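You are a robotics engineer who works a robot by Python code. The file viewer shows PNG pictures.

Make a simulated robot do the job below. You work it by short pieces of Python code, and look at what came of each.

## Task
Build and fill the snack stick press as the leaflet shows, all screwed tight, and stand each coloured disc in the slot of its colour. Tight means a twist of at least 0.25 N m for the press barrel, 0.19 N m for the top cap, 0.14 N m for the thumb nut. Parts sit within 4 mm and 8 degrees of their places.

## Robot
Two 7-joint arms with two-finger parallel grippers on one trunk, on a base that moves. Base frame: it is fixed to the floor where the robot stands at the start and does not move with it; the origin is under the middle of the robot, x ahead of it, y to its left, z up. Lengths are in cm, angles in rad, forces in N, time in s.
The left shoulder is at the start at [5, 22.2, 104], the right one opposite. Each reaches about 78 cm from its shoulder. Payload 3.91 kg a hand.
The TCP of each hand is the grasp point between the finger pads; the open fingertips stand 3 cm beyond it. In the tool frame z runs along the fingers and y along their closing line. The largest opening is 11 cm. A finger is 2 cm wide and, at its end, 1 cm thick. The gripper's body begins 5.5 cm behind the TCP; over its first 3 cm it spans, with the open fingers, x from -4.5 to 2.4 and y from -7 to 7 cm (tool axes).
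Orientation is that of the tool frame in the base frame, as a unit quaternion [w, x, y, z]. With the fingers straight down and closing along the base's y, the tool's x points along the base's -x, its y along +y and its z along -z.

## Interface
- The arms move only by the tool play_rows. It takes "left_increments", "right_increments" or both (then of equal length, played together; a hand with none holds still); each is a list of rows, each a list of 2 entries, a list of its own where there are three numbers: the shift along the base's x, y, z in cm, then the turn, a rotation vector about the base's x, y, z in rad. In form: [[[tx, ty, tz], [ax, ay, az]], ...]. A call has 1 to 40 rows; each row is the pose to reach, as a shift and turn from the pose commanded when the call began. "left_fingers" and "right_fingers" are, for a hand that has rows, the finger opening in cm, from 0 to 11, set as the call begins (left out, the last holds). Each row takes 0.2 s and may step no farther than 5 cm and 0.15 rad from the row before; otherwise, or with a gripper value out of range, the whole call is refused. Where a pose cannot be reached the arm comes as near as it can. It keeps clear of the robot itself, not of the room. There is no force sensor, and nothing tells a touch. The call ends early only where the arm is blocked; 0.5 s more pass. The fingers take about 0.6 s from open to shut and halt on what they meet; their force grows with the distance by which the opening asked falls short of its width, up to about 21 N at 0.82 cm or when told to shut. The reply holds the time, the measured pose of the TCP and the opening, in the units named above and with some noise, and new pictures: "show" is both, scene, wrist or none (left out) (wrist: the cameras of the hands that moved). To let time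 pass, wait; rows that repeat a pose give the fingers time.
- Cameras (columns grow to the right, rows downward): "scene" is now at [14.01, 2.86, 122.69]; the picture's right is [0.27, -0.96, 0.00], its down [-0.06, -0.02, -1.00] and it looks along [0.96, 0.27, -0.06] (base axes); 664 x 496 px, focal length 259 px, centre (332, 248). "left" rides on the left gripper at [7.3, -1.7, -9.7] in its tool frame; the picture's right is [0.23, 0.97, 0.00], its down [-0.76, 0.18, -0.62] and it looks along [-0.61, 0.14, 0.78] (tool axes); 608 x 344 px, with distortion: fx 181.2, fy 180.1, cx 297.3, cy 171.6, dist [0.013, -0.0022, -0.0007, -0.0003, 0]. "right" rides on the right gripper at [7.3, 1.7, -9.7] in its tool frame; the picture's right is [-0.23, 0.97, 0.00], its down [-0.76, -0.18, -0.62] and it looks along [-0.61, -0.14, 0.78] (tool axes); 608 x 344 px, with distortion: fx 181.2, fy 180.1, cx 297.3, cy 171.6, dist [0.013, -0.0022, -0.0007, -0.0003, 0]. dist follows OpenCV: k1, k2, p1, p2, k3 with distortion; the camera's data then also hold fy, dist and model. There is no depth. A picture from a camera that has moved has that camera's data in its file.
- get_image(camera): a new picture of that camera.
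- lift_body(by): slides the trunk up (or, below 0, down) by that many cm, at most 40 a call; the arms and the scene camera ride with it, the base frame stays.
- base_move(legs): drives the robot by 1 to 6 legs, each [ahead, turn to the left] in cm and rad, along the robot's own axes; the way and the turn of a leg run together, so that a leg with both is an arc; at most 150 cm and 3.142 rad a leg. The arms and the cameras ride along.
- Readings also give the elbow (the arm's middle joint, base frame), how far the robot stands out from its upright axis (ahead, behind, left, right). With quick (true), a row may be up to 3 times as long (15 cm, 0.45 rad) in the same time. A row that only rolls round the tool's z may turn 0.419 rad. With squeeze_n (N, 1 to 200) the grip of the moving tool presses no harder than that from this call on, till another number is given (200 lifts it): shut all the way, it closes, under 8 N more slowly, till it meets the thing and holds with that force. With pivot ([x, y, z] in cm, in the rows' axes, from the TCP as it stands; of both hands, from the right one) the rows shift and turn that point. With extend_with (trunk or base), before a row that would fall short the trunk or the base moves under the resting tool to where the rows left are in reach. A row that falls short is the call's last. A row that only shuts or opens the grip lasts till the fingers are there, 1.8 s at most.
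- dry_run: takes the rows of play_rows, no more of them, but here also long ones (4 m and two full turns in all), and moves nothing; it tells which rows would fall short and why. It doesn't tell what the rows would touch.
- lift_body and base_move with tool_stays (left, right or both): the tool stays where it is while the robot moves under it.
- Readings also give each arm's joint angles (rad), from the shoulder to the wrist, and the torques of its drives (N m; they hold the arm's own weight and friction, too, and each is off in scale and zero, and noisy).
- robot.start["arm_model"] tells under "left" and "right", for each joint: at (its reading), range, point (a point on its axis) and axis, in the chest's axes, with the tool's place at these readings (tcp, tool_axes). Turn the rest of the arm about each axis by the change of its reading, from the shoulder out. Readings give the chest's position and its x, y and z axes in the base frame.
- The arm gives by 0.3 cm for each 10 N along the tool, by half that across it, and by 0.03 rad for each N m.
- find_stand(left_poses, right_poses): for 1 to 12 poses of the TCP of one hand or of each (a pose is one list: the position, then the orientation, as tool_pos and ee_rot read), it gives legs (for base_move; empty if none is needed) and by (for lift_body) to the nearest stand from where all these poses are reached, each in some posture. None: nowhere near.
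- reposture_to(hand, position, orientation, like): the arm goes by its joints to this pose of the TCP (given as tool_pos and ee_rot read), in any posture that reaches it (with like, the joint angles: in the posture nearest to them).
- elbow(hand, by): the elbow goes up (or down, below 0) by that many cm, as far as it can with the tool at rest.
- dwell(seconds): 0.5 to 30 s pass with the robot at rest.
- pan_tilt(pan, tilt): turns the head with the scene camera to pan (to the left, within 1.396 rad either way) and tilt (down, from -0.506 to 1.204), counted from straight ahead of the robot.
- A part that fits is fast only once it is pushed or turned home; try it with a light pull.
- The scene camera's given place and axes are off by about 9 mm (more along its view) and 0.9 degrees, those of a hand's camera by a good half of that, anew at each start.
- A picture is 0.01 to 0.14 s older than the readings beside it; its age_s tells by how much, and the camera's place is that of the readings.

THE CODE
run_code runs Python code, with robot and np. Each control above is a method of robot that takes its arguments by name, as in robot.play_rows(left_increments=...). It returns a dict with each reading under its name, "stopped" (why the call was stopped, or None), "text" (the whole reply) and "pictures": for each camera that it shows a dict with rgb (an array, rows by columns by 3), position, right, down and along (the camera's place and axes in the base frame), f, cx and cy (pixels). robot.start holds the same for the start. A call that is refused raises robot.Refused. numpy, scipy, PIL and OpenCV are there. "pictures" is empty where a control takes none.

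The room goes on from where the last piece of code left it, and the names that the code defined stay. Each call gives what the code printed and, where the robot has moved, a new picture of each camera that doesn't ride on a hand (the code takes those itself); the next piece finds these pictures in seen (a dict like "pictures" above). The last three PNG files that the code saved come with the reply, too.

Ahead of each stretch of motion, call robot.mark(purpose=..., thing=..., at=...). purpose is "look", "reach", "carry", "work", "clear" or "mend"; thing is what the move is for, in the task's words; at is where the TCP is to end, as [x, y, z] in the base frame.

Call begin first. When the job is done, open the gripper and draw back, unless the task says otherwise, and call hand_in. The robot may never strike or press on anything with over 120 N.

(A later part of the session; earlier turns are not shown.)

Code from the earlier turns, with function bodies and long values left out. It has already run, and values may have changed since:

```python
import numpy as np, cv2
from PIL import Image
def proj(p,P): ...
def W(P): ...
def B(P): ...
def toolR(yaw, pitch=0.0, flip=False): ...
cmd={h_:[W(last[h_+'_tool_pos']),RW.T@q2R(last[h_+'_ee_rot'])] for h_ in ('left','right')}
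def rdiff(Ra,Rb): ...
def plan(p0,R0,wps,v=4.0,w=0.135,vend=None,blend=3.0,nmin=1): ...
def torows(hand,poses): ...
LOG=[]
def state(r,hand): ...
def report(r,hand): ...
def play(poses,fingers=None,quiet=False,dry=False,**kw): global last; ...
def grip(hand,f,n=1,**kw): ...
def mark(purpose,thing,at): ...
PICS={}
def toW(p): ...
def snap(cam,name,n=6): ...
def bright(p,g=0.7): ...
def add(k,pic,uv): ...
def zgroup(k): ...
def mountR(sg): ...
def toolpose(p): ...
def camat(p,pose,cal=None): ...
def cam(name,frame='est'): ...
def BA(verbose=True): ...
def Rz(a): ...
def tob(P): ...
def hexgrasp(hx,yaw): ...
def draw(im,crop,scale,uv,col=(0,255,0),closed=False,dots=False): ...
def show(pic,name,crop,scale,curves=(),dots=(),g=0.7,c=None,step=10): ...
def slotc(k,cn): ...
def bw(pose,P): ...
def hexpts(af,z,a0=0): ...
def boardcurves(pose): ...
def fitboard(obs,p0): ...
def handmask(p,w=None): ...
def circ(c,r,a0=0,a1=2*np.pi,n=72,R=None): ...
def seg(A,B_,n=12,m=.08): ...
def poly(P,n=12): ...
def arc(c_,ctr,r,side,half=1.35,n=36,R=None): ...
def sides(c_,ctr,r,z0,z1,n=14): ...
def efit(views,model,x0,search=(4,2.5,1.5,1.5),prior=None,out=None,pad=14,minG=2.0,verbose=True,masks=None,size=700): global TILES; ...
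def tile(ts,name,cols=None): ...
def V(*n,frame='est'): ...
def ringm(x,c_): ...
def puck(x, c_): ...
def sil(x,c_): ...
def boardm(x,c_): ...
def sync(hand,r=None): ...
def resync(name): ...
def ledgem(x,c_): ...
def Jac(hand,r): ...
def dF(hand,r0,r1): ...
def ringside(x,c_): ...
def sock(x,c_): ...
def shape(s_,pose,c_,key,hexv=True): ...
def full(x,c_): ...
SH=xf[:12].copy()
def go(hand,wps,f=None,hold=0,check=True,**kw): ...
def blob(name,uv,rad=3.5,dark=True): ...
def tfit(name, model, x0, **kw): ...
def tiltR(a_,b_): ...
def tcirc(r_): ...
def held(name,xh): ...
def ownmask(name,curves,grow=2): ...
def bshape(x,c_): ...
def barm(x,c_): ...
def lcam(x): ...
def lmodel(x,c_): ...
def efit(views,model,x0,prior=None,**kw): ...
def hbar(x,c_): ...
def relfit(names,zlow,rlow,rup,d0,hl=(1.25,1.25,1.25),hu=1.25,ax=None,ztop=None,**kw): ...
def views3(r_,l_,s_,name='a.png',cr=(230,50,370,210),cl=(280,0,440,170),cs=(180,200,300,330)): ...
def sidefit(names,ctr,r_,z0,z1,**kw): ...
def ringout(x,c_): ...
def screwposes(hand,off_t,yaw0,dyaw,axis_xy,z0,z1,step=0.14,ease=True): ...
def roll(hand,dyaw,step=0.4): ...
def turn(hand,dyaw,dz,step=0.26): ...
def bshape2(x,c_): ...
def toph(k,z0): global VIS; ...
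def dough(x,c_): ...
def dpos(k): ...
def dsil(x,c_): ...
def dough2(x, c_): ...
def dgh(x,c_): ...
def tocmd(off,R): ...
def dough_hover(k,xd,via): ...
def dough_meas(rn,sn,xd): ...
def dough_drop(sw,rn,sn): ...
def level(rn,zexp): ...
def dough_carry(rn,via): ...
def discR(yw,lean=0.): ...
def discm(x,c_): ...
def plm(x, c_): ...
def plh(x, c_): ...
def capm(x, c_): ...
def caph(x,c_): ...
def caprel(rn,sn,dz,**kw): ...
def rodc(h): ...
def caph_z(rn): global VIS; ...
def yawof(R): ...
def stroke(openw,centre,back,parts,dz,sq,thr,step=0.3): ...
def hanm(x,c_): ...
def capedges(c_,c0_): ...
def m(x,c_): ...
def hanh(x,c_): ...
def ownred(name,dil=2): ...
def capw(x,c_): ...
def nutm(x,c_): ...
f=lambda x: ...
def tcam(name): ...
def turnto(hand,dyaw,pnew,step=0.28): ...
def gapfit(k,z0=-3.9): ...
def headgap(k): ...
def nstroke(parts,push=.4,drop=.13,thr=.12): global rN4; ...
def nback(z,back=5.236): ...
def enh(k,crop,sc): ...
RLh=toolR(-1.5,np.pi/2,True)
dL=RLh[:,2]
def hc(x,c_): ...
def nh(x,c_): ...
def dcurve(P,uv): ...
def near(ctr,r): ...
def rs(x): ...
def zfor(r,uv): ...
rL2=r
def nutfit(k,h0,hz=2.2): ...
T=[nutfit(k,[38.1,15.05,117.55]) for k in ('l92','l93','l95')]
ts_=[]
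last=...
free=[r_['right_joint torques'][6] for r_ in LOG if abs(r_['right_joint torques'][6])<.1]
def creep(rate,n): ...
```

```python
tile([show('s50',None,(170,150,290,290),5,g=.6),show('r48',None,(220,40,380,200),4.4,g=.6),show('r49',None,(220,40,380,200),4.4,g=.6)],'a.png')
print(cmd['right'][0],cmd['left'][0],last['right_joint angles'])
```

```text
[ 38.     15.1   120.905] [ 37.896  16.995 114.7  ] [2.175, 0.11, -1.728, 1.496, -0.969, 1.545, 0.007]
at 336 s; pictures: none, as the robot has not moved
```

View /workdir/runs/start0/a.png

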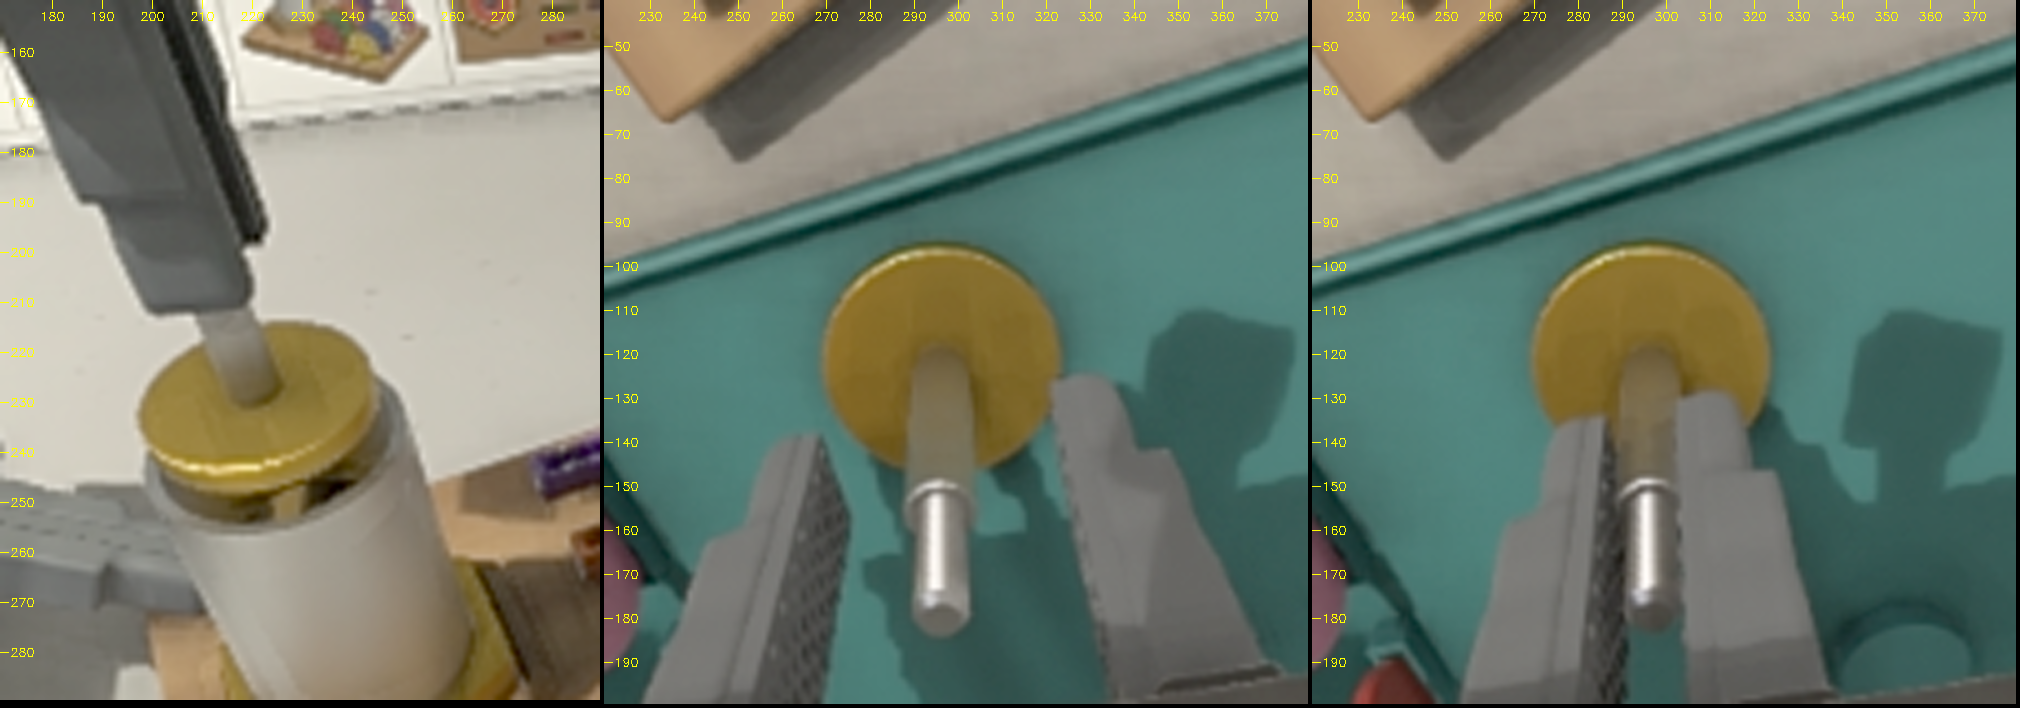

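```python
pR,RR=cmd['right']; pR=pR.copy(); pl=cmd['left'][0].copy(); rA=last
rows_r=[(pR,RR)]+[(pR+[0,0,z_],RR) for z_ in (.15,.35,.55,.65)]
rows_l=[(pl,RLh)]+[(pl-[0,0,z_],RLh) for z_ in (.25,.55,.8,.95)]
r=play({'right':rows_r,'left':rows_l},{'left':1.55}); rB=r
dF('left',rL2,r); dF('right',rA,r)
snap('scene','s96'); snap('left','l96')
tile([show('l96',None,(220,30,380,200),4.7,g=.55),show('s96',None,(150,160,270,280),6.6,g=.55)],'b.png')
```

```text
right t=337.9 pos [ 37.887  15.045 121.53 ] err [-0.113 -0.055 -0.025] rerr(mrad) [ 1. -2.  6.] grip 2.8 elbow [ 29.967 -12.607 139.72 ] 
   q [2.182, 0.108, -1.721, 1.478, -0.96, 1.56, 0.0] tau [11.07, 2.96, 4.67, -3.99, -0.25, -0.04, -0.01] chest z 122.69 
left t=337.9 pos [ 38.052  16.977 114.39 ] err [ 0.156 -0.018  0.64 ] rerr(mrad) [-11.  -4.   0.] grip 1.61 elbow [ 22.595  54.967 130.53 ] 
   q [-1.087, 2.272, 0.648, 2.065, 0.888, 0.768, -2.576] tau [5.01, 3.5, 0.2, 0.13, -0.92, -1.48, -0.04] chest z 122.69 
   force by hand (N) [ -1.4  -1.4 -15.3] torque [ 0.12 -0.03  0.03]
   force by hand (N) [ 1.6 -0.8  0.8] torque [ 0.02 -0.08  0.11]
at 338 s; pictures: scene, b.png
```

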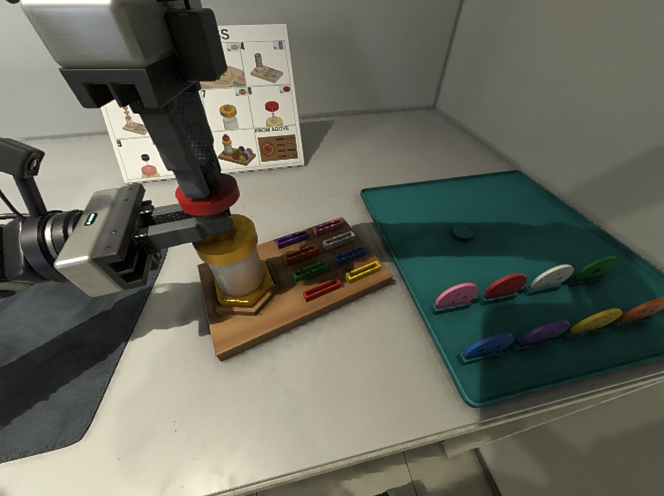

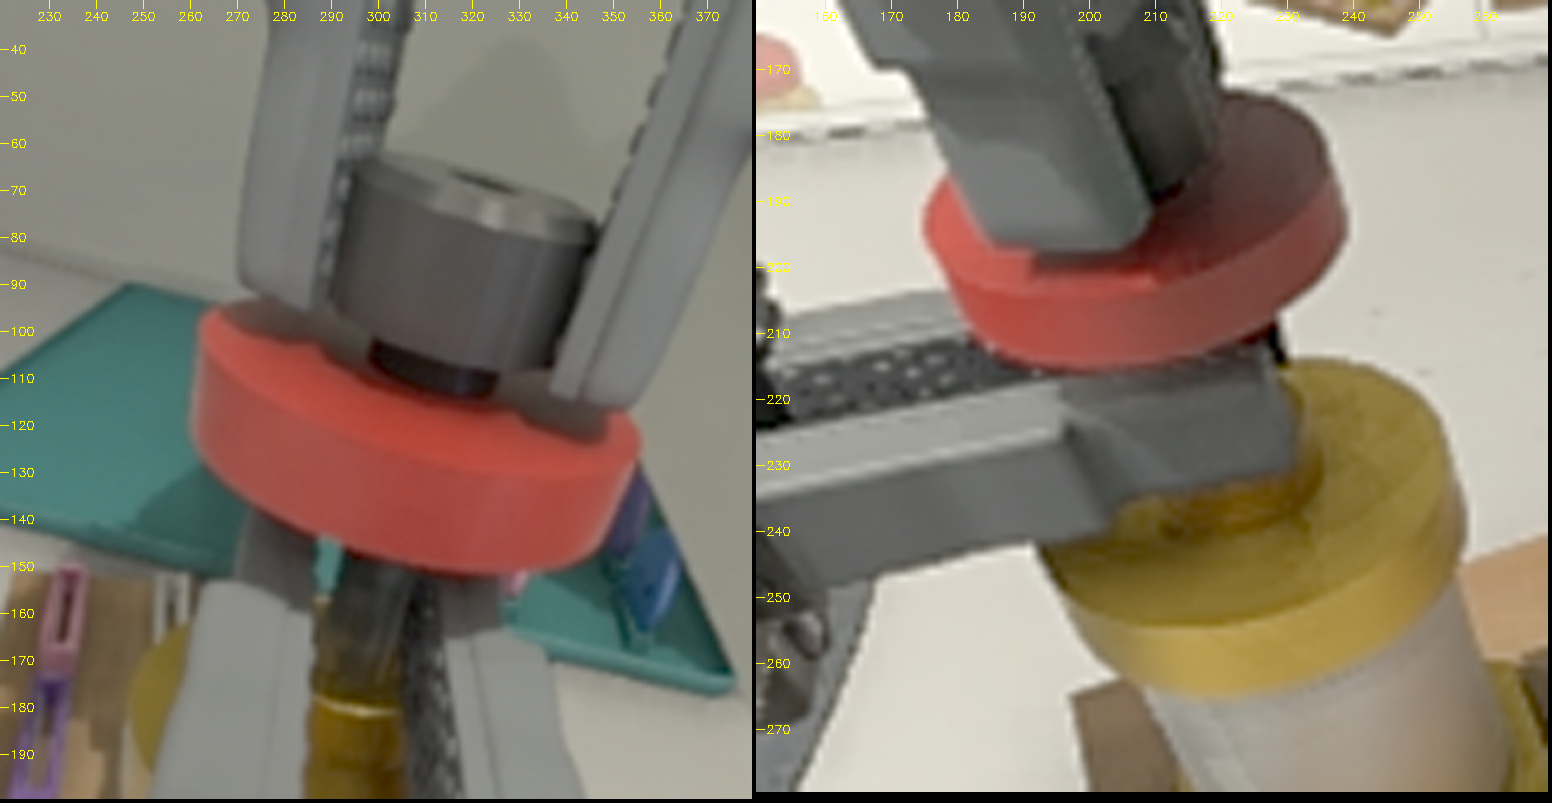

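```python
pR,RR=cmd['right']; pR=pR.copy()
r=play({'right':[(pR+[0,0,z_],RR) for z_ in (.2,.45,.65)]}); rC=r
dF('left',rL2,r); dF('right',rB,r); print(state(r,'left')[0]);
```

```text
right t=338.8 pos [ 38.175  15.143 121.75 ] err [ 0.175  0.043 -0.455] rerr(mrad) [0. 0. 6.] grip 2.8 elbow [ 29.725 -12.724 139.58 ] 
   q [2.185, 0.106, -1.717, 1.473, -0.956, 1.569, -0.002] tau [15.23, 5.08, 7.67, -6.73, -0.3, 0.2, -0.08] chest z 122.67 
   force by hand (N) [ -1.   -0.4 -15.2] torque [ 0.21 -0.    0.01]
   force by hand (N) [ 1.1 -0.8 13.7] torque [-0.08  0.19  0.06]
[ 38.052  16.977 114.39 ]
at 339 s; pictures: scene
```

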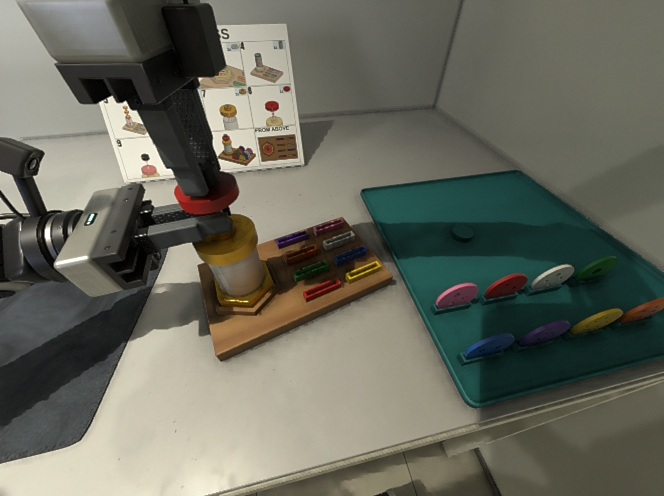

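```python
r=grip('left',0,squeeze_n=200)
def steady(incs):
    p,R=cmd['right']; t0=last['time_s']
    r=play({'right':[(p,Rz(-a_)@R) for a_ in np.cumsum(incs)]},quiet=True)
    print('dt',round(r['time_s']-t0,2),'rows',len(incs)*.2,'j7',r['right_joint angles'][6],'tau7',r['right_joint torques'][6],'z',state(r,'right')[0],'grips',r['right_gripper_width'],r['left_gripper_width'])
    dF('right',rB,r); dF('left',rL2,r); return r
r=steady([.06,.1,.1,.06,.03,.02])
snap('scene','s97'); snap('left','l97')
tile([show('l97',None,(220,30,380,200),4.7,g=.55),show('s97',None,(150,160,270,280),6.6,g=.55)],'b.png')
```

```text
left t=339.4 pos [ 37.9    16.898 114.52 ] err [ 0.005 -0.097  0.77 ] rerr(mrad) [-19.  -3.  -4.] grip 1.12 elbow [ 22.773  55.164 130.59 ] 
   q [-1.091, 2.271, 0.649, 2.066, 0.89, 0.773, -2.578] tau [5.18, 2.33, -0.67, -0.51, -0.98, -1.9, -0.04] chest z 122.69 
dt 1.5 rows 1.2000000000000002 j7 0.337 tau7 0.2 z [ 38.095  15.132 121.78 ] grips 2.8 1.12
   force by hand (N) [ 2.4  0.3 14.9] torque [ 0.17  0.13 -0.21]
   force by hand (N) [ -1.5  -0.7 -17. ] torque [ 0.07 -0.12  0.36]
at 341 s; pictures: scene, b.png
```

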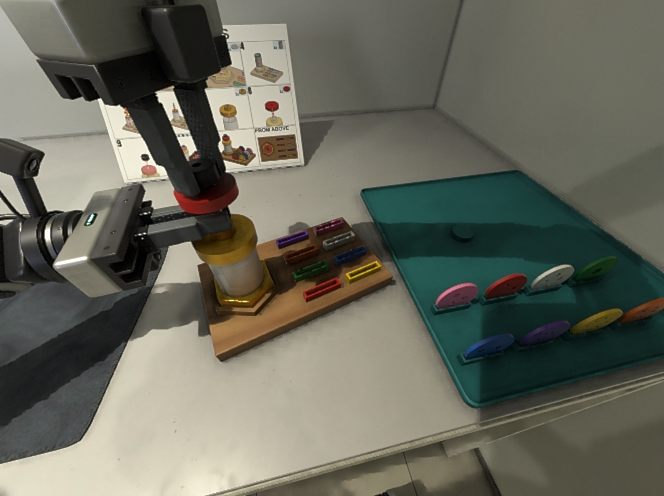

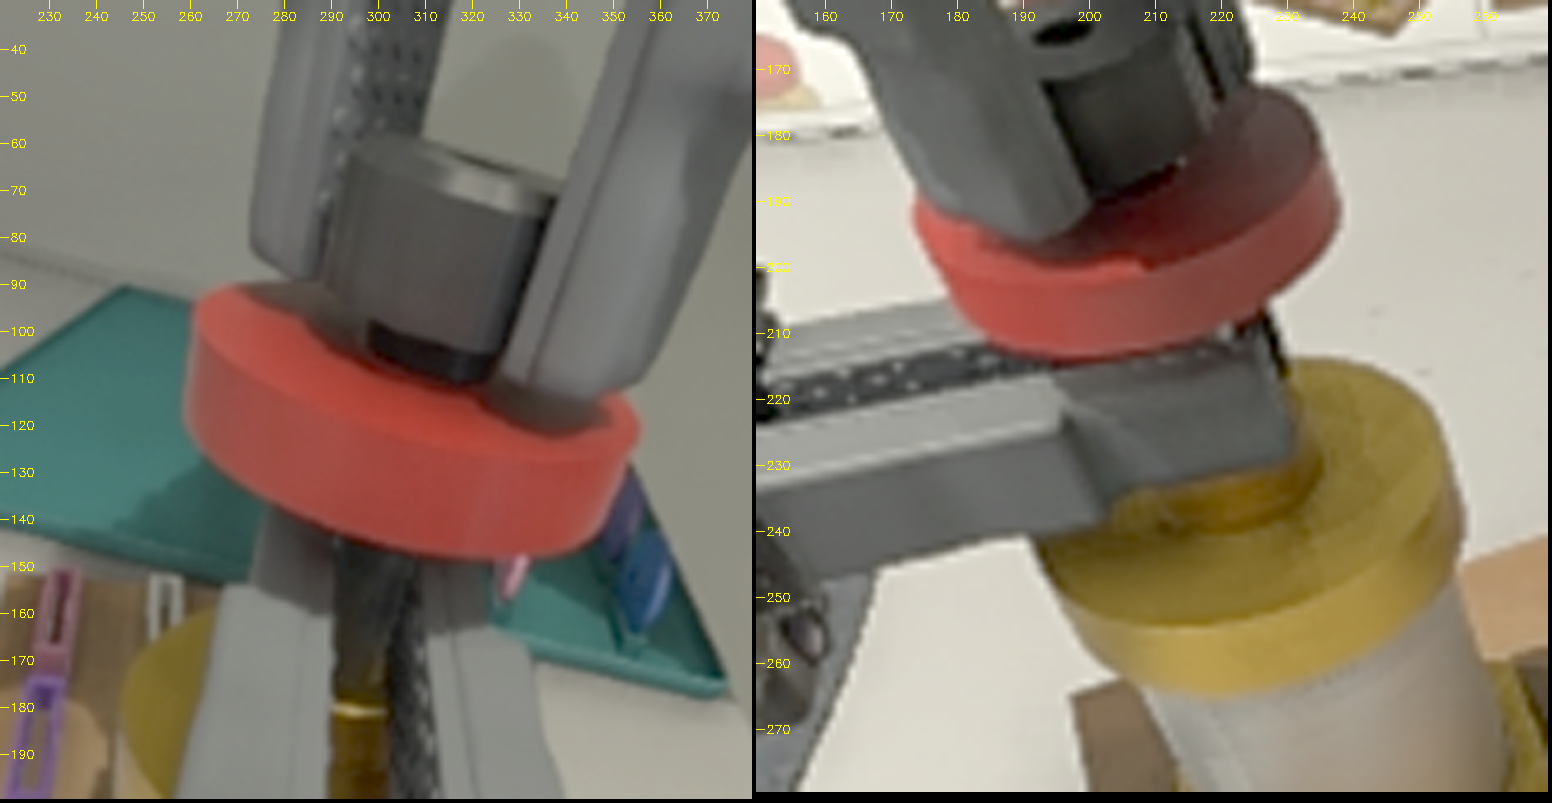

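```python
r=steady([.06,.1,.1,.06,.03,.02])
```

```text
dt 1.4 rows 1.2000000000000002 j7 0.675 tau7 0.22 z [ 38.076  15.086 121.79 ] grips 2.8 1.13
   force by hand (N) [ 3.6 -0.1 13.4] torque [ 0.05  0.34 -0.24]
   force by hand (N) [ -0.7  -0.3 -16.9] torque [ 0.1  -0.04  0.08]
at 342 s; pictures: scene
```

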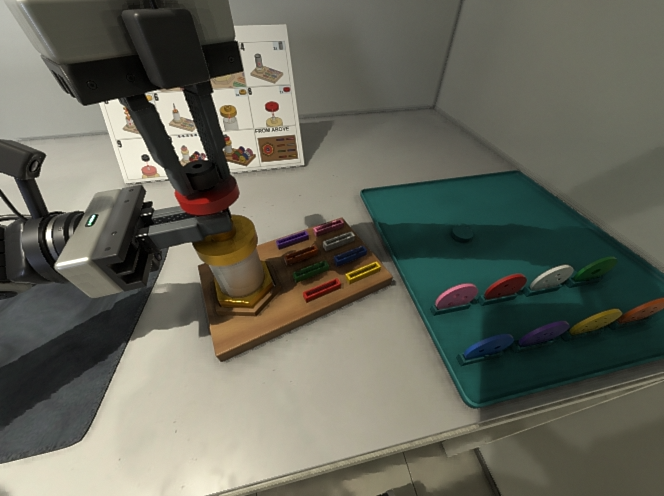

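```python
pR,RR=cmd['right']; pR=pR.copy(); pl=cmd['left'][0].copy()
r=play({'right':[(pR+[0,0,.08],RR),(pR+[0,0,.24],RR)],'left':[(pl-[0,0,.2],RLh),(pl-[0,0,.3],RLh)]},quiet=True)
dF('right',rB,r); dF('left',rL2,r)
r=steady([.06,.1,.1,.06,.03,.02])
snap('scene','s98'); snap('left','l98')
tile([show('l98',None,(220,30,380,200),4.7,g=.55),show('s98',None,(150,160,290,330),4.7,g=.55)],'b.png')
```

```text
force by hand (N) [ 3.2 -0.9 20.8] torque [ 0.07  0.39 -0.19]
   force by hand (N) [ -2.1  -1.2 -21.9] torque [ 0.25 -0.09  0.41]
dt 1.5 rows 1.2000000000000002 j7 1.011 tau7 0.24 z [ 38.073  15.077 121.88 ] grips 2.81 1.13
   force by hand (N) [ 4.2 -0.1 19.2] torque [ 0.12  0.53 -0.27]
   force by hand (N) [ -1.1  -2.2 -21.9] torque [ 0.15 -0.13  0.37]
at 344 s; pictures: scene, b.png
```

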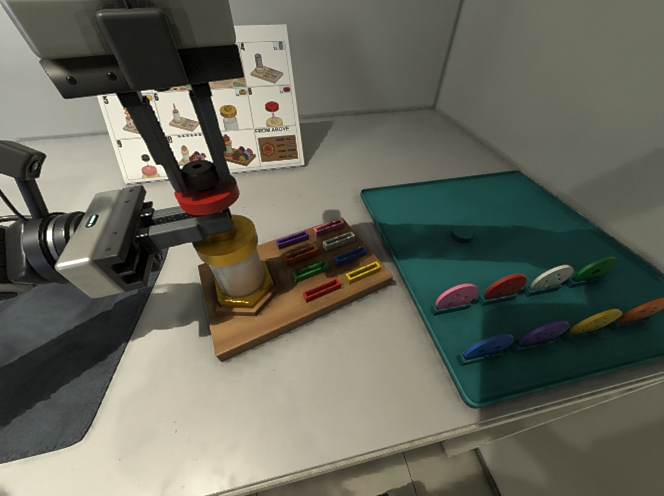

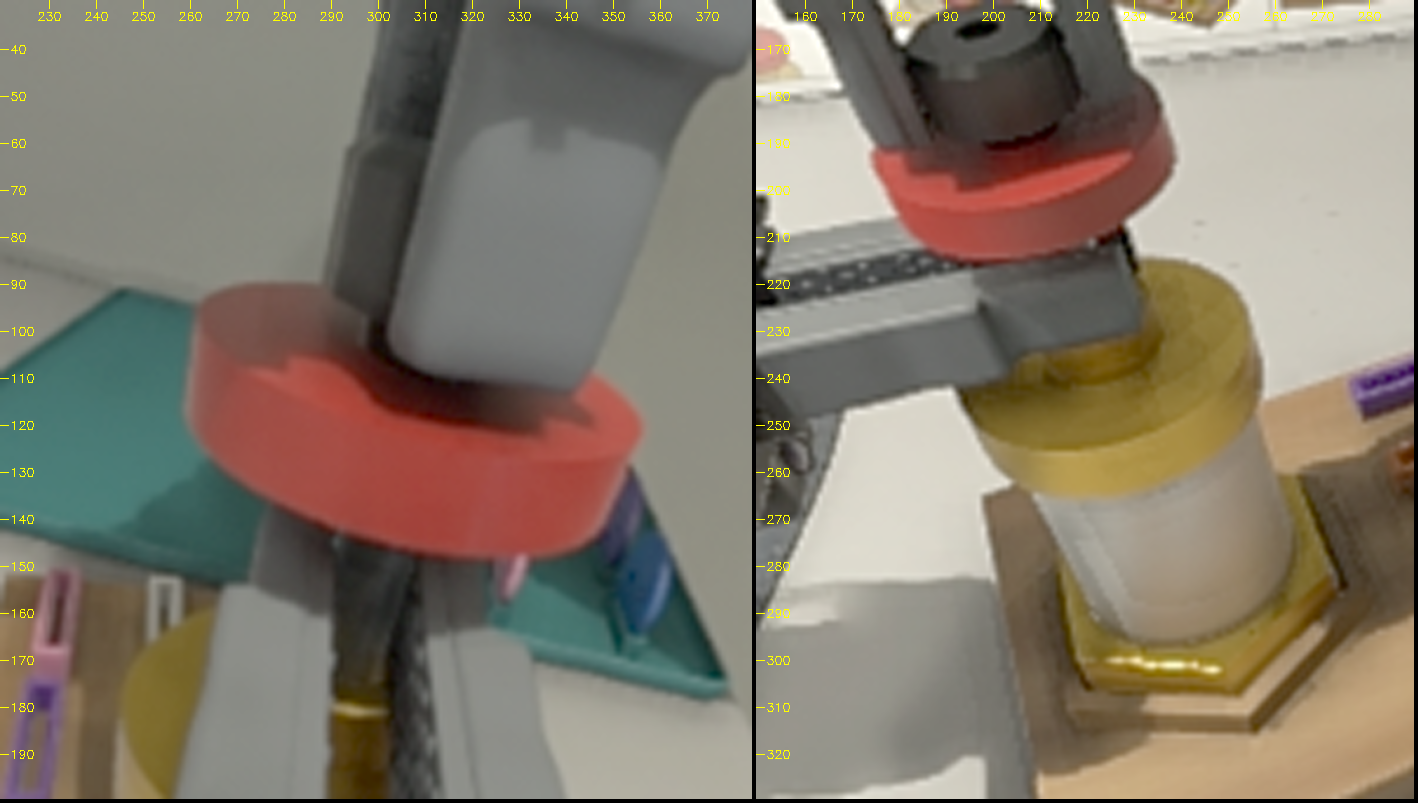

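```python
pR,RR=cmd['right']; pR=pR.copy(); pl=cmd['left'][0].copy()
plf=np.array([36.9,31.,115.5])
mark('clear','red handle',plf)
pR1=np.array([38.0,15.1,121.7])
r=play({'right':[(pR1+[0,0,.2],RR),(pR1,RR)],'left':[(pl,RLh),(pl+[0,0,.5],RLh)]},quiet=True)
pl2=np.array([pl[0],pl[1],114.7])
rows_l=[(pl2-[0,0,.3],RLh),(pl2,RLh)]+plan(pl2,RLh,[(pl2-6*dL,RLh,2.),(plf,RLh)],v=3.)
n=len(rows_l); print(n,[round(p_[0][1],1) for p_ in rows_l])
k=next(i for i,p_ in enumerate(rows_l) if p_[0][1]>22.5)
rows_r=[(pR1,RR)]*k+plan(pR1,RR,[(np.array([37.97,15.1,118.8]),RR)],v=.8)
d=robot.dry_run(left_increments=torows('left',rows_l)); assert 'every row' in d['text'],d['text']
r=play({'right':rows_r,'left':rows_l},{'left':3.2}); dF('right',rB,r)
snap('scene','s99'); snap('left','l99')
tile([show('l99',None,(240,40,380,200),4.7,g=.55),show('s99',None,(150,160,290,330),4.7,g=.55)],'b.png')
headgap('s99');
```

```text
9 [np.float64(17.0), np.float64(17.0), np.float64(18.1), np.float64(20.4), np.float64(23.2), np.float64(26.0), np.float64(28.5), np.float64(30.2), np.float64(31.0)]
right t=347.4 pos [ 38.017  15.1   119.07 ] err [ 0.047 -0.     0.27 ] rerr(mrad) [ 2. -0.  1.] grip 2.81 elbow [ 27.936 -11.71  142.15 ] 
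   q [2.299, 0.073, -1.93, 1.527, -0.815, 1.381, 1.037] tau [9.17, 2.61, 2.93, -3.62, -0.1, 0.02, -0.03] chest z 122.89 
left t=347.4 pos [ 36.982  30.925 115.37 ] err [ 0.082 -0.075 -0.13 ] rerr(mrad) [-0. -7. -7.] grip 3.19 elbow [ 13.776  59.555 131.12 ] 
   q [-0.705, 1.984, 0.232, 1.941, 0.482, 1.098, -2.241] tau [7.35, 5.24, 5.49, -0.41, 0.82, 0.61, -0.02] chest z 122.89 
   force by hand (N) [ 1.3 -0.8 -4.9] torque [0.13 0.37 0.01]
s99 cap [ 37.95   15.057 111.999] handle [ 38.02   14.915 115.347] hole [ 38.02   14.955 117.527] gap 0.21
at 347 s; pictures: scene, b.png
```

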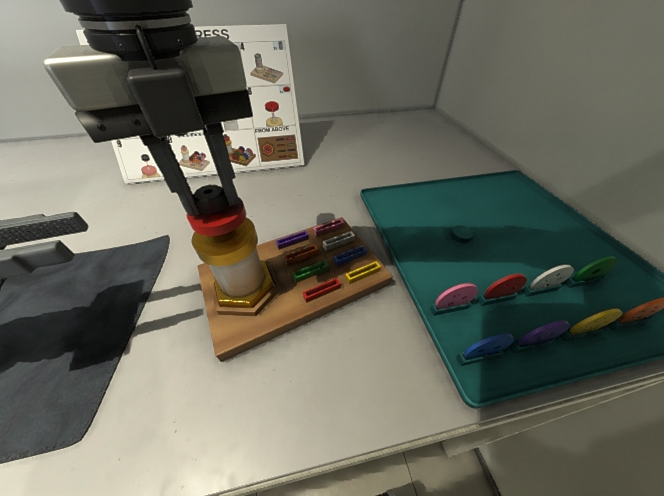

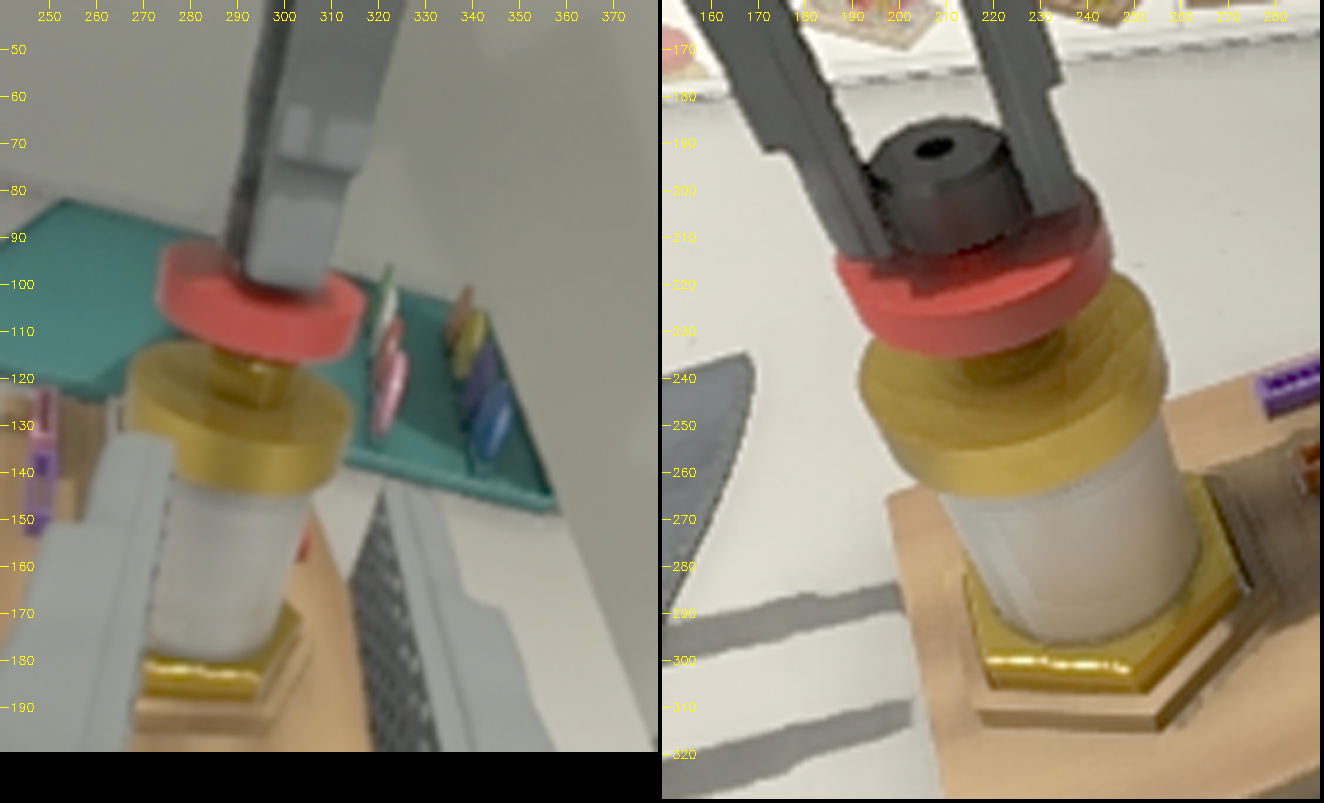

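```python
D0={'blue':(22.27,-12.63),'purple':(22.07,-20.08),'yellow':(21.77,-27.61),'orange':(21.41,-34.95),'pink':(28.99,-12.71),'red':(28.71,-20.19),'white':(28.3,-27.5),'green':(28.2,-35.15)}
for k in PICS:
    if k[0]=='r' and int(''.join(ch for ch in k[1:] if ch.isdigit()))>=20:
        c_=cam(k); mk=handmask(PICS[k]); o=[]
        for nm_,(x_,y_) in D0.items():
            P=np.array([[x_,y_,103.5]]); uv=proj(c_,P)[0]; d_=np.linalg.norm(P[0]-c_['position'])
            if (P[0]-c_['position'])@c_['along']>0 and 20<uv[0]<590 and 15<uv[1]<330 and not mk[int(uv[1]),int(uv[0])] and d_<35: o.append(f'{nm_}{d_:.0f}')
        if o: print(k,c_['position'].round(0),o)
```

```text
r39 [ 42. -25. 113.] ['green19']
r40 [ 42. -25. 113.] ['green20']
r45 [ 25. -36. 116.] ['orange13']
r46 [ 24. -36. 112.] ['yellow12', 'orange9']
r48 [ 40.  -5. 116.] ['blue23', 'pink18']
r49 [ 40.  -5. 116.] ['blue23', 'pink18']
r66 [ 60. -24. 112.] ['pink34']
r67 [ 60. -24. 112.] ['pink34']
r68 [ 60. -24. 112.] ['pink34']
r73 [ 48. -29. 112.] ['green22']
at 347 s; pictures: none, as the robot has not moved
```

```python
VIS={}
def dfit(nm_,views,x0=None,free=False,**kw):
    global VIS; VIS={}
    x0=x0 if x0 is not None else [*D0[nm_],102.35,-.03,2.8,.45,0.]
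    pr=(lambda x:[(x[3]+.03)/.03,x[6]/.03]) if free else (lambda x:[(x[3]+.03)/.03,x[6]/.03,(x[4]-DR)/.005,(x[5]-DT)/.005,(x[2]-DZ)/.1])
    return efit(V(*views),discm,x0,prior=pr,search=(5,3,2,1.5),size=480,**kw)
T=[]
xp_=dfit('pink',['s99','r48'],free=True); T+=TILES
xb_=dfit('blue',['s99','r48'],free=True); T+=TILES
xg_=dfit('green',['s99','r39'],free=True); T+=TILES
xo_=dfit('orange',['s47','r45'],free=True); T+=TILES
tile(T,'a.png',4)
```

```text
fit [ 28.931 -12.729 102.252  -0.036   2.825   0.451  -0.006] sd [0.026 0.022 0.036 0.008 0.029 0.018 0.011] n [78, 66] med px 0.0
fit [ 21.966 -12.556 102.235  -0.032   2.807   0.416  -0.002] sd [0.015 0.016 0.025 0.005 0.019 0.02  0.008] n [76, 69] med px 0.0
fit [ 28.187 -35.282 102.06   -0.022   2.816  -0.001   0.002] sd [0.034 0.04  0.064 0.007 0.066 0.024 0.015] n [77, 36] med px 0.0
fit [ 21.339 -35.03  102.375  -0.043   2.869   0.412  -0.013] sd [0.022 0.049 0.081 0.005 0.063 0.014 0.01 ] n [54, 49] med px 0.01
at 347 s; pictures: a.png
```

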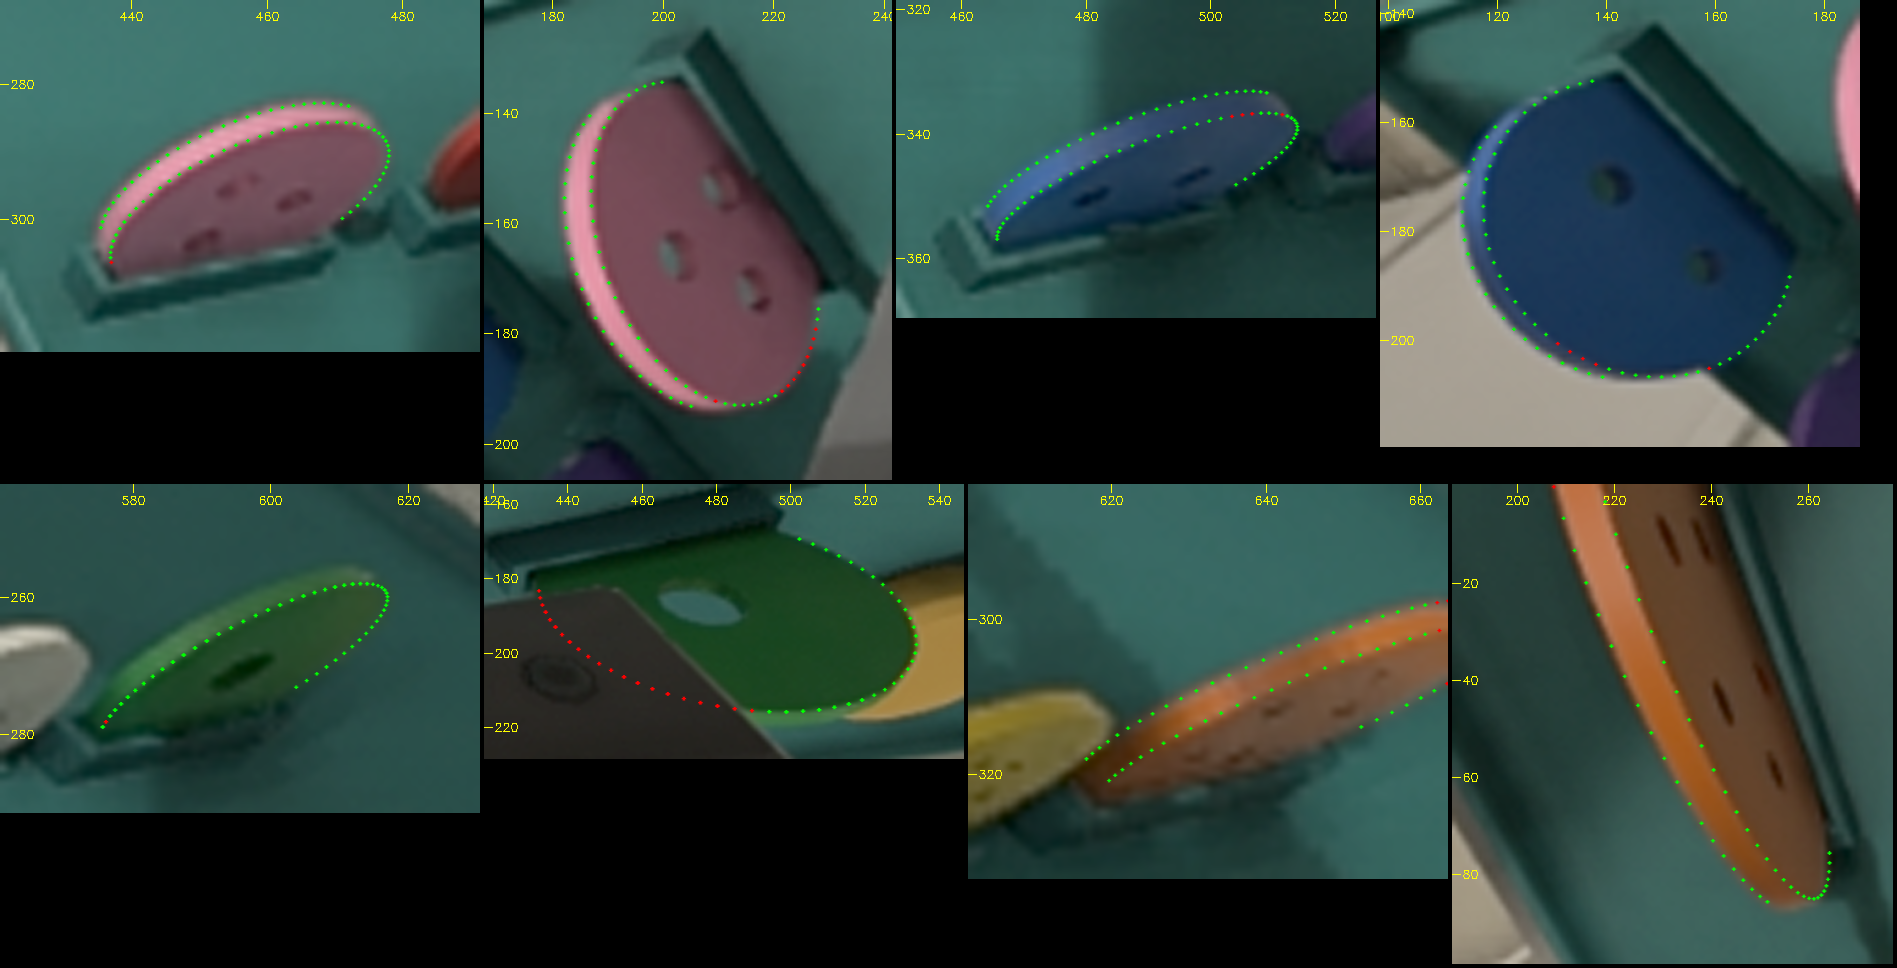

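```python
DR,DT,DZ=2.81,.43,102.25
u_=np.array([np.sin(-.031),-np.cos(-.031)])*-1; 
pk=np.array([28.93,-12.72]); bl=np.array([21.97,-12.53]); stp=(np.array([28.23,-35.2])-pk+np.array([21.3,-35.02])-bl)/6
DP={'pink':pk,'red':pk+stp,'white':pk+2*stp,'green':pk+3*stp,'blue':bl,'purple':bl+stp,'yellow':bl+2*stp,'orange':bl+3*stp}
print(stp,DP)
print(SH)
SL={'red':(-5.66,-9.34),'green':(-1.89,-9.34),'orange':(1.89,-9.34),'purple':(5.66,-9.34),'yellow':(-5.66,-16.10),'blue':(-1.89,-16.10),'white':(1.89,-16.10),'pink':(5.66,-16.10)}
VIS={}
xb=efit(V('s99'),bshape2,[37.9,15.15,.24,.2],out='a.png')
RP=toolR(-1.5*np.pi-.031); RS=toolR(-1.5*np.pi+.24)
p0,R0=cmd['right']
for nm_ in SL:
    pp=np.r_[DP[nm_],105.55]; ps_=np.r_[bw([37.9,15.12,.24],[*SL[nm_],0])[:2],107.3]
    rows=[(p0+[0,0,5],R0),(np.array([33,0,120.]),toolR(-3.8)),(pp+[0,0,8],RP),(pp,RP),(pp+[0,0,8],RP),(ps_+[0,0,7],RS),(ps_,RS)]
    d=robot.dry_run(right_increments=torows('right',rows)); print(nm_,ps_,d['text'][:300])
```

```text
[-0.228 -7.495] {'pink': array([ 28.93, -12.72]), 'red': array([ 28.702, -20.215]), 'white': array([ 28.473, -27.71 ]), 'green': array([ 28.245, -35.205]), 'blue': array([ 21.97, -12.53]), 'purple': array([ 21.742, -20.025]), 'yellow': array([ 21.513, -27.52 ]), 'orange': array([ 21.285, -35.015])}
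[  1.193   1.077   3.775  -9.342  -6.756   5.372   1.149   7.864   5.685 -19.951   8.715   7.236]
fit [37.833 15.073  0.246  0.249] sd [0.045 0.021 0.002 0.047] n [305] med px 0.3
red [ 34.622   4.702 107.3  ] every row is in reach
green [ 38.284   5.598 107.3  ] every row is in reach
orange [ 41.956   6.497 107.3  ] every row is in reach
purple [ 45.618   7.393 107.3  ] right hand would fall short: row 3, 4, 5 (row 3: joint 4 at its end (1 is at the shoulder); short by 3.6 cm and 0.14 rad; another posture of the arm reaches the last pose; with extend_with the robot looks for a place from which the rows are in reach)
yellow [ 36.229  -1.864 107.3  ] every row is in reach
blue [ 39.891  -0.968 107.3  ] right hand would fall short: row 3, 4, 5 (row 3: joint 4 at its end (1 is at the shoulder); short by 3.4 cm and 0.175 rad; another posture of the arm reaches the last pose; with extend_with the robot looks for a place from which the rows are in reach)
white [ 43.563  -0.069 107.3  ] every row is in reach
pink [ 47.225   0.827 107.3  ] every row is in reach
at 347 s; pictures: scene, a.png
```

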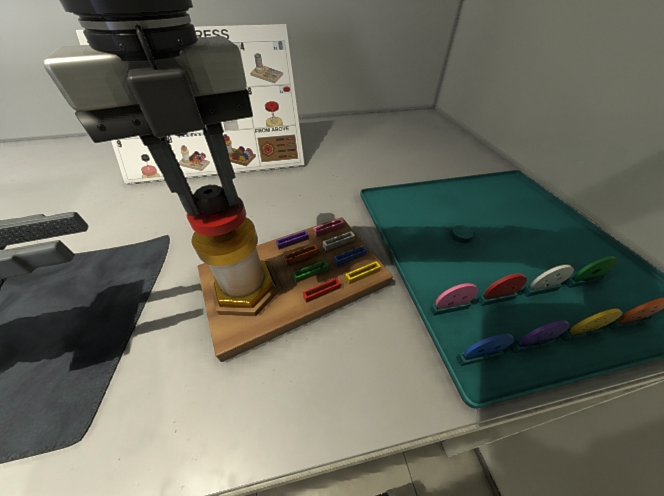

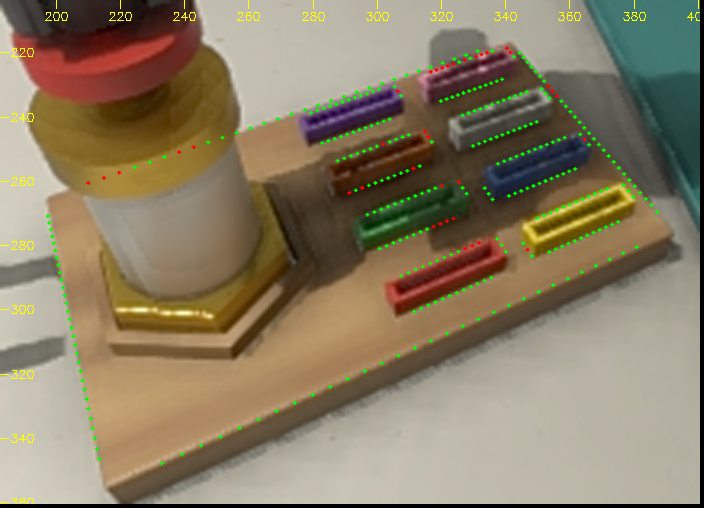

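```python
p0,R0=cmd['right']; p0=p0.copy()
hov=np.r_[DP['red'],112.0]
mark('reach','red disc',np.r_[DP['red'],105.55])
hd=np.array([np.cos(last['robot x, y, heading'][2]-.389),np.sin(last['robot x, y, heading'][2]-.389),0])
ps=[(p0+[0,0,.25],R0)]+plan(p0+[0,0,.25],R0,[(p0+[0,0,4.5],R0,2.),(np.array([37.,0.,120.]),toolR(-3.7),8.),(hov+7*hd,RP)],vend=.3)
d=robot.dry_run(right_increments=torows('right',ps)); assert 'every row' in d['text'],d['text']
r=play({'right':ps},{'right':4.2})
b0=np.array(r['robot x, y, heading']); e0=state(r,'right')[0]-cmd['right'][0]
r=robot.base_move(legs=[[-7,0]]); last=r; print(r['stopped'],b0,r['robot x, y, heading'])
b1=np.array(r['robot x, y, heading'])
for h_ in ('left','right'):
    pb=B(cmd[h_][0]); dth=b1[2]-b0[2]; q=Rz(dth)@(pb-[b0[0],b0[1],0])+[b1[0],b1[1],0]
    cmd[h_]=[W(q),Rz(dth)@cmd[h_][1]]; report(r,h_)
snap('scene','s100'); snap('right','r100')
Image.fromarray(cv2.resize(bright(PICS['s100'],.8),None,fx=2,fy=2,interpolation=cv2.INTER_CUBIC)).save('a.png')
Image.fromarray(cv2.resize(bright(PICS['r100'],.7),None,fx=2,fy=2,interpolation=cv2.INTER_CUBIC)).save('b.png')
```

```text
right t=351.3 pos [ 35.735 -20.105 112.05 ] err [ 0.034 -0.002  0.05 ] rerr(mrad) [2. 1. 2.] grip 4.21 elbow [ 14.258 -39.412 129.66 ] 
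   q [2.349, 1.251, -2.159, 2.094, -1.295, 1.599, 2.395] tau [6.7, -5.62, 4.95, -2.13, -0.06, 0.07, -0.05] chest z 122.82 
None [43.08  28.38   0.405] [36.86, 25.28, 0.406]
left t=352.6 pos [ 29.851  30.8   115.4  ] err [-0.097  0.272 -0.1  ] rerr(mrad) [-1. -8. -1.] grip 3.19 elbow [  6.35   59.789 130.61 ] 
   q [-0.703, 1.984, 0.232, 1.943, 0.482, 1.098, -2.239] tau [7.73, 5.84, 5.05, -0.52, 0.73, 0.6, 0.04] chest z 122.8 
right t=352.6 pos [ 28.667 -20.288 112.05 ] err [-0.133  0.288  0.05 ] rerr(mrad) [-1.  4.  1.] grip 4.21 elbow [  7.243 -39.336 129.74 ] 
   q [2.349, 1.25, -2.159, 2.094, -1.295, 1.599, 2.395] tau [6.94, -5.49, 4.96, -1.69, -0.07, 0.0, -0.01] chest z 122.8
at 353 s; pictures: scene, a.png, b.png
```

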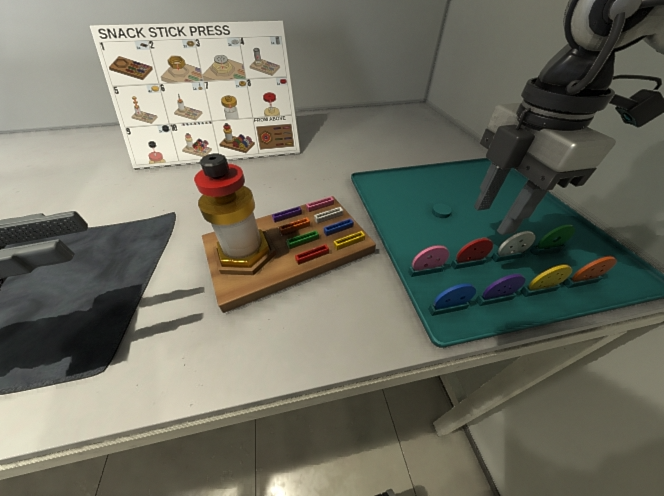

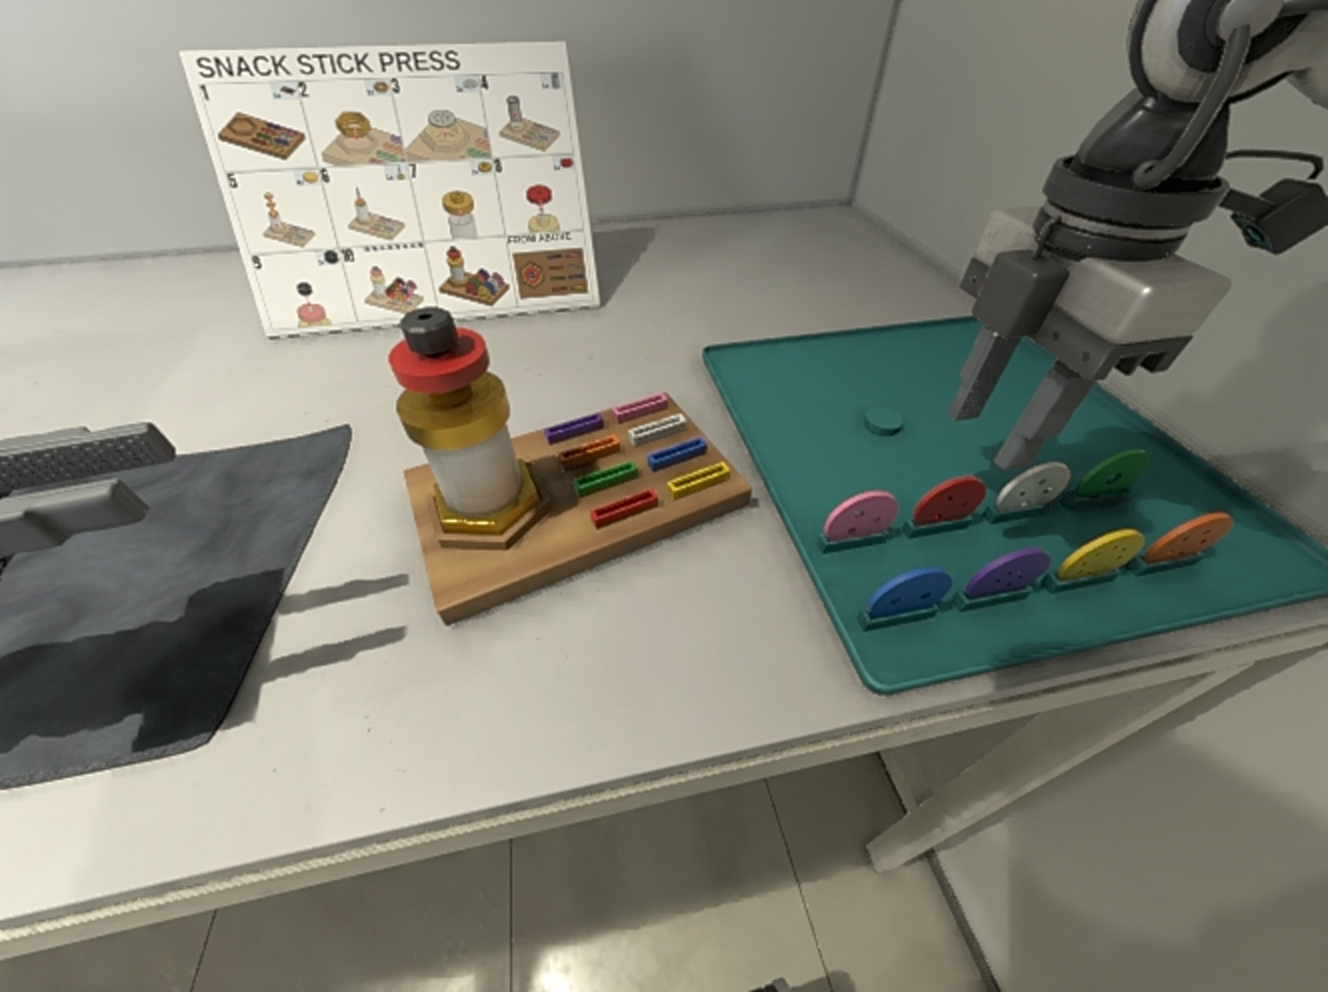

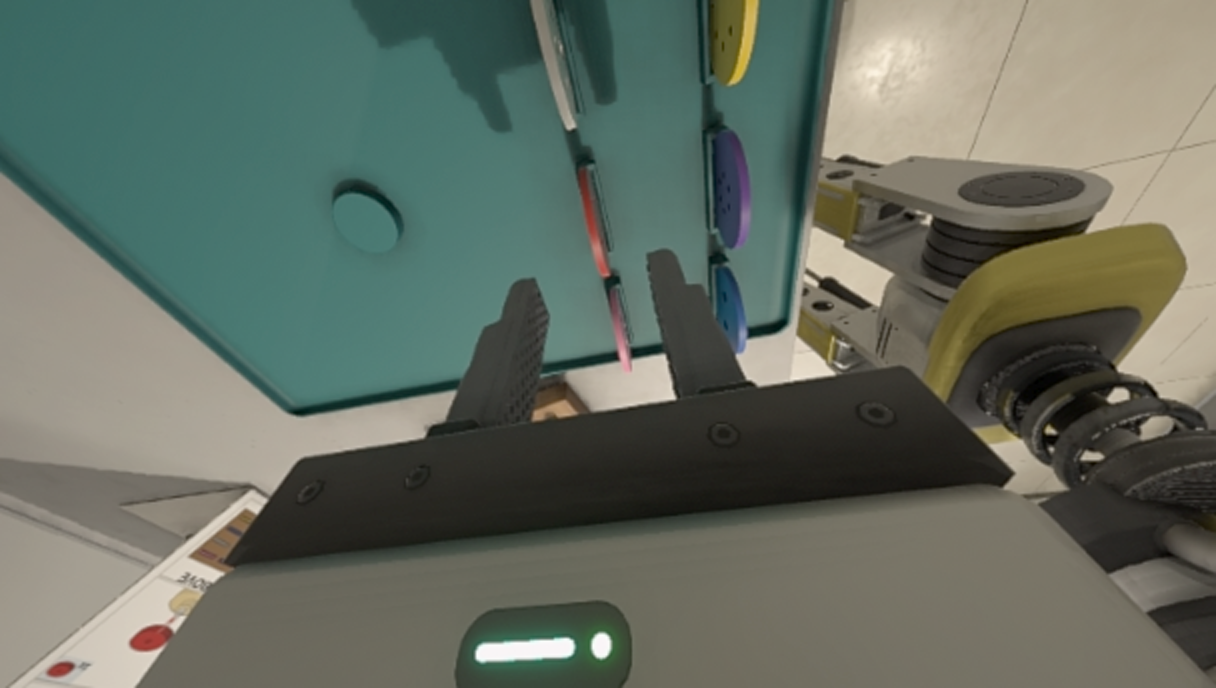

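```python
cmd['right'][0]=state(last,'right')[0]-e0; cmd['left'][0]=state(last,'left')[0]-np.array([.082,-.075,-.13])
PICS['r100']['cmd']=[cmd['right'][0].copy(),cmd['right'][1].copy()]
print(cmd['right'][0],cam('r100')['tool'][0])
T=[]
for nm_ in ('red','purple','pink','blue'):
    x0=[*DP[nm_],DZ,-.03,DR,DT,0]
    a=dfit(nm_,['r100'],x0); T+=TILES
    b=dfit(nm_,['s100'],x0); T+=TILES
    print(nm_,'wrist',a[:2]-DP[nm_],'head',b[:2]-DP[nm_])
tile(T,'a.png',4)
VIS={}; xb=efit(V('s100'),bshape2,[37.9,15.15,.24,.2])
```

```text
[ 28.633 -20.286 112.   ] [ 28.75  -20.263 112.022]
fit [ 28.767 -20.293 102.25   -0.027   2.81    0.43   -0.027] sd [0.034 0.086 0.186 0.008 0.01  0.009 0.013] n [75] med px 0.0
fit [ 28.701 -20.123 102.224  -0.011   2.809   0.432   0.013] sd [0.17  0.221 0.197 0.013 0.01  0.01  0.023] n [77] med px 0.01
red wrist [ 0.066 -0.078] head [-0.001  0.092]
fit [ 21.747 -20.074 102.168  -0.02    2.809   0.425  -0.001] sd [0.044 0.062 0.133 0.007 0.01  0.009 0.011] n [76] med px 0.01
fit [ 21.722 -19.941 102.227  -0.021   2.809   0.433   0.008] sd [0.121 0.21  0.19  0.009 0.01  0.01  0.019] n [75] med px 0.0
purple wrist [ 0.005 -0.049] head [-0.019  0.084]
fit [ 28.929 -13.317 102.298  -0.011   2.81    0.433  -0.024] sd [0.046 0.259 0.199 0.01  0.01  0.01  0.02 ] n [65] med px 0.01
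fit [ 28.798 -12.618 102.294  -0.035   2.811   0.434   0.015] sd [0.171 0.165 0.192 0.015 0.01  0.01  0.025] n [79] med px 0.01
pink wrist [-0.001 -0.597] head [-0.132  0.102]
fit [ 21.981 -12.637 102.23   -0.026   2.81    0.427  -0.004] sd [0.168 0.264 0.199 0.043 0.01  0.01  0.044] n [35] med px 0.0
fit [ 21.903 -12.452 102.273  -0.022   2.811   0.43   -0.   ] sd [0.116 0.159 0.189 0.009 0.01  0.009 0.016] n [78] med px 0.0
blue wrist [ 0.011 -0.107] head [-0.067  0.078]
fit [37.739 15.04   0.239  0.219] sd [0.047 0.019 0.003 0.042] n [326] med px 0.43
at 353 s; pictures: a.png
```

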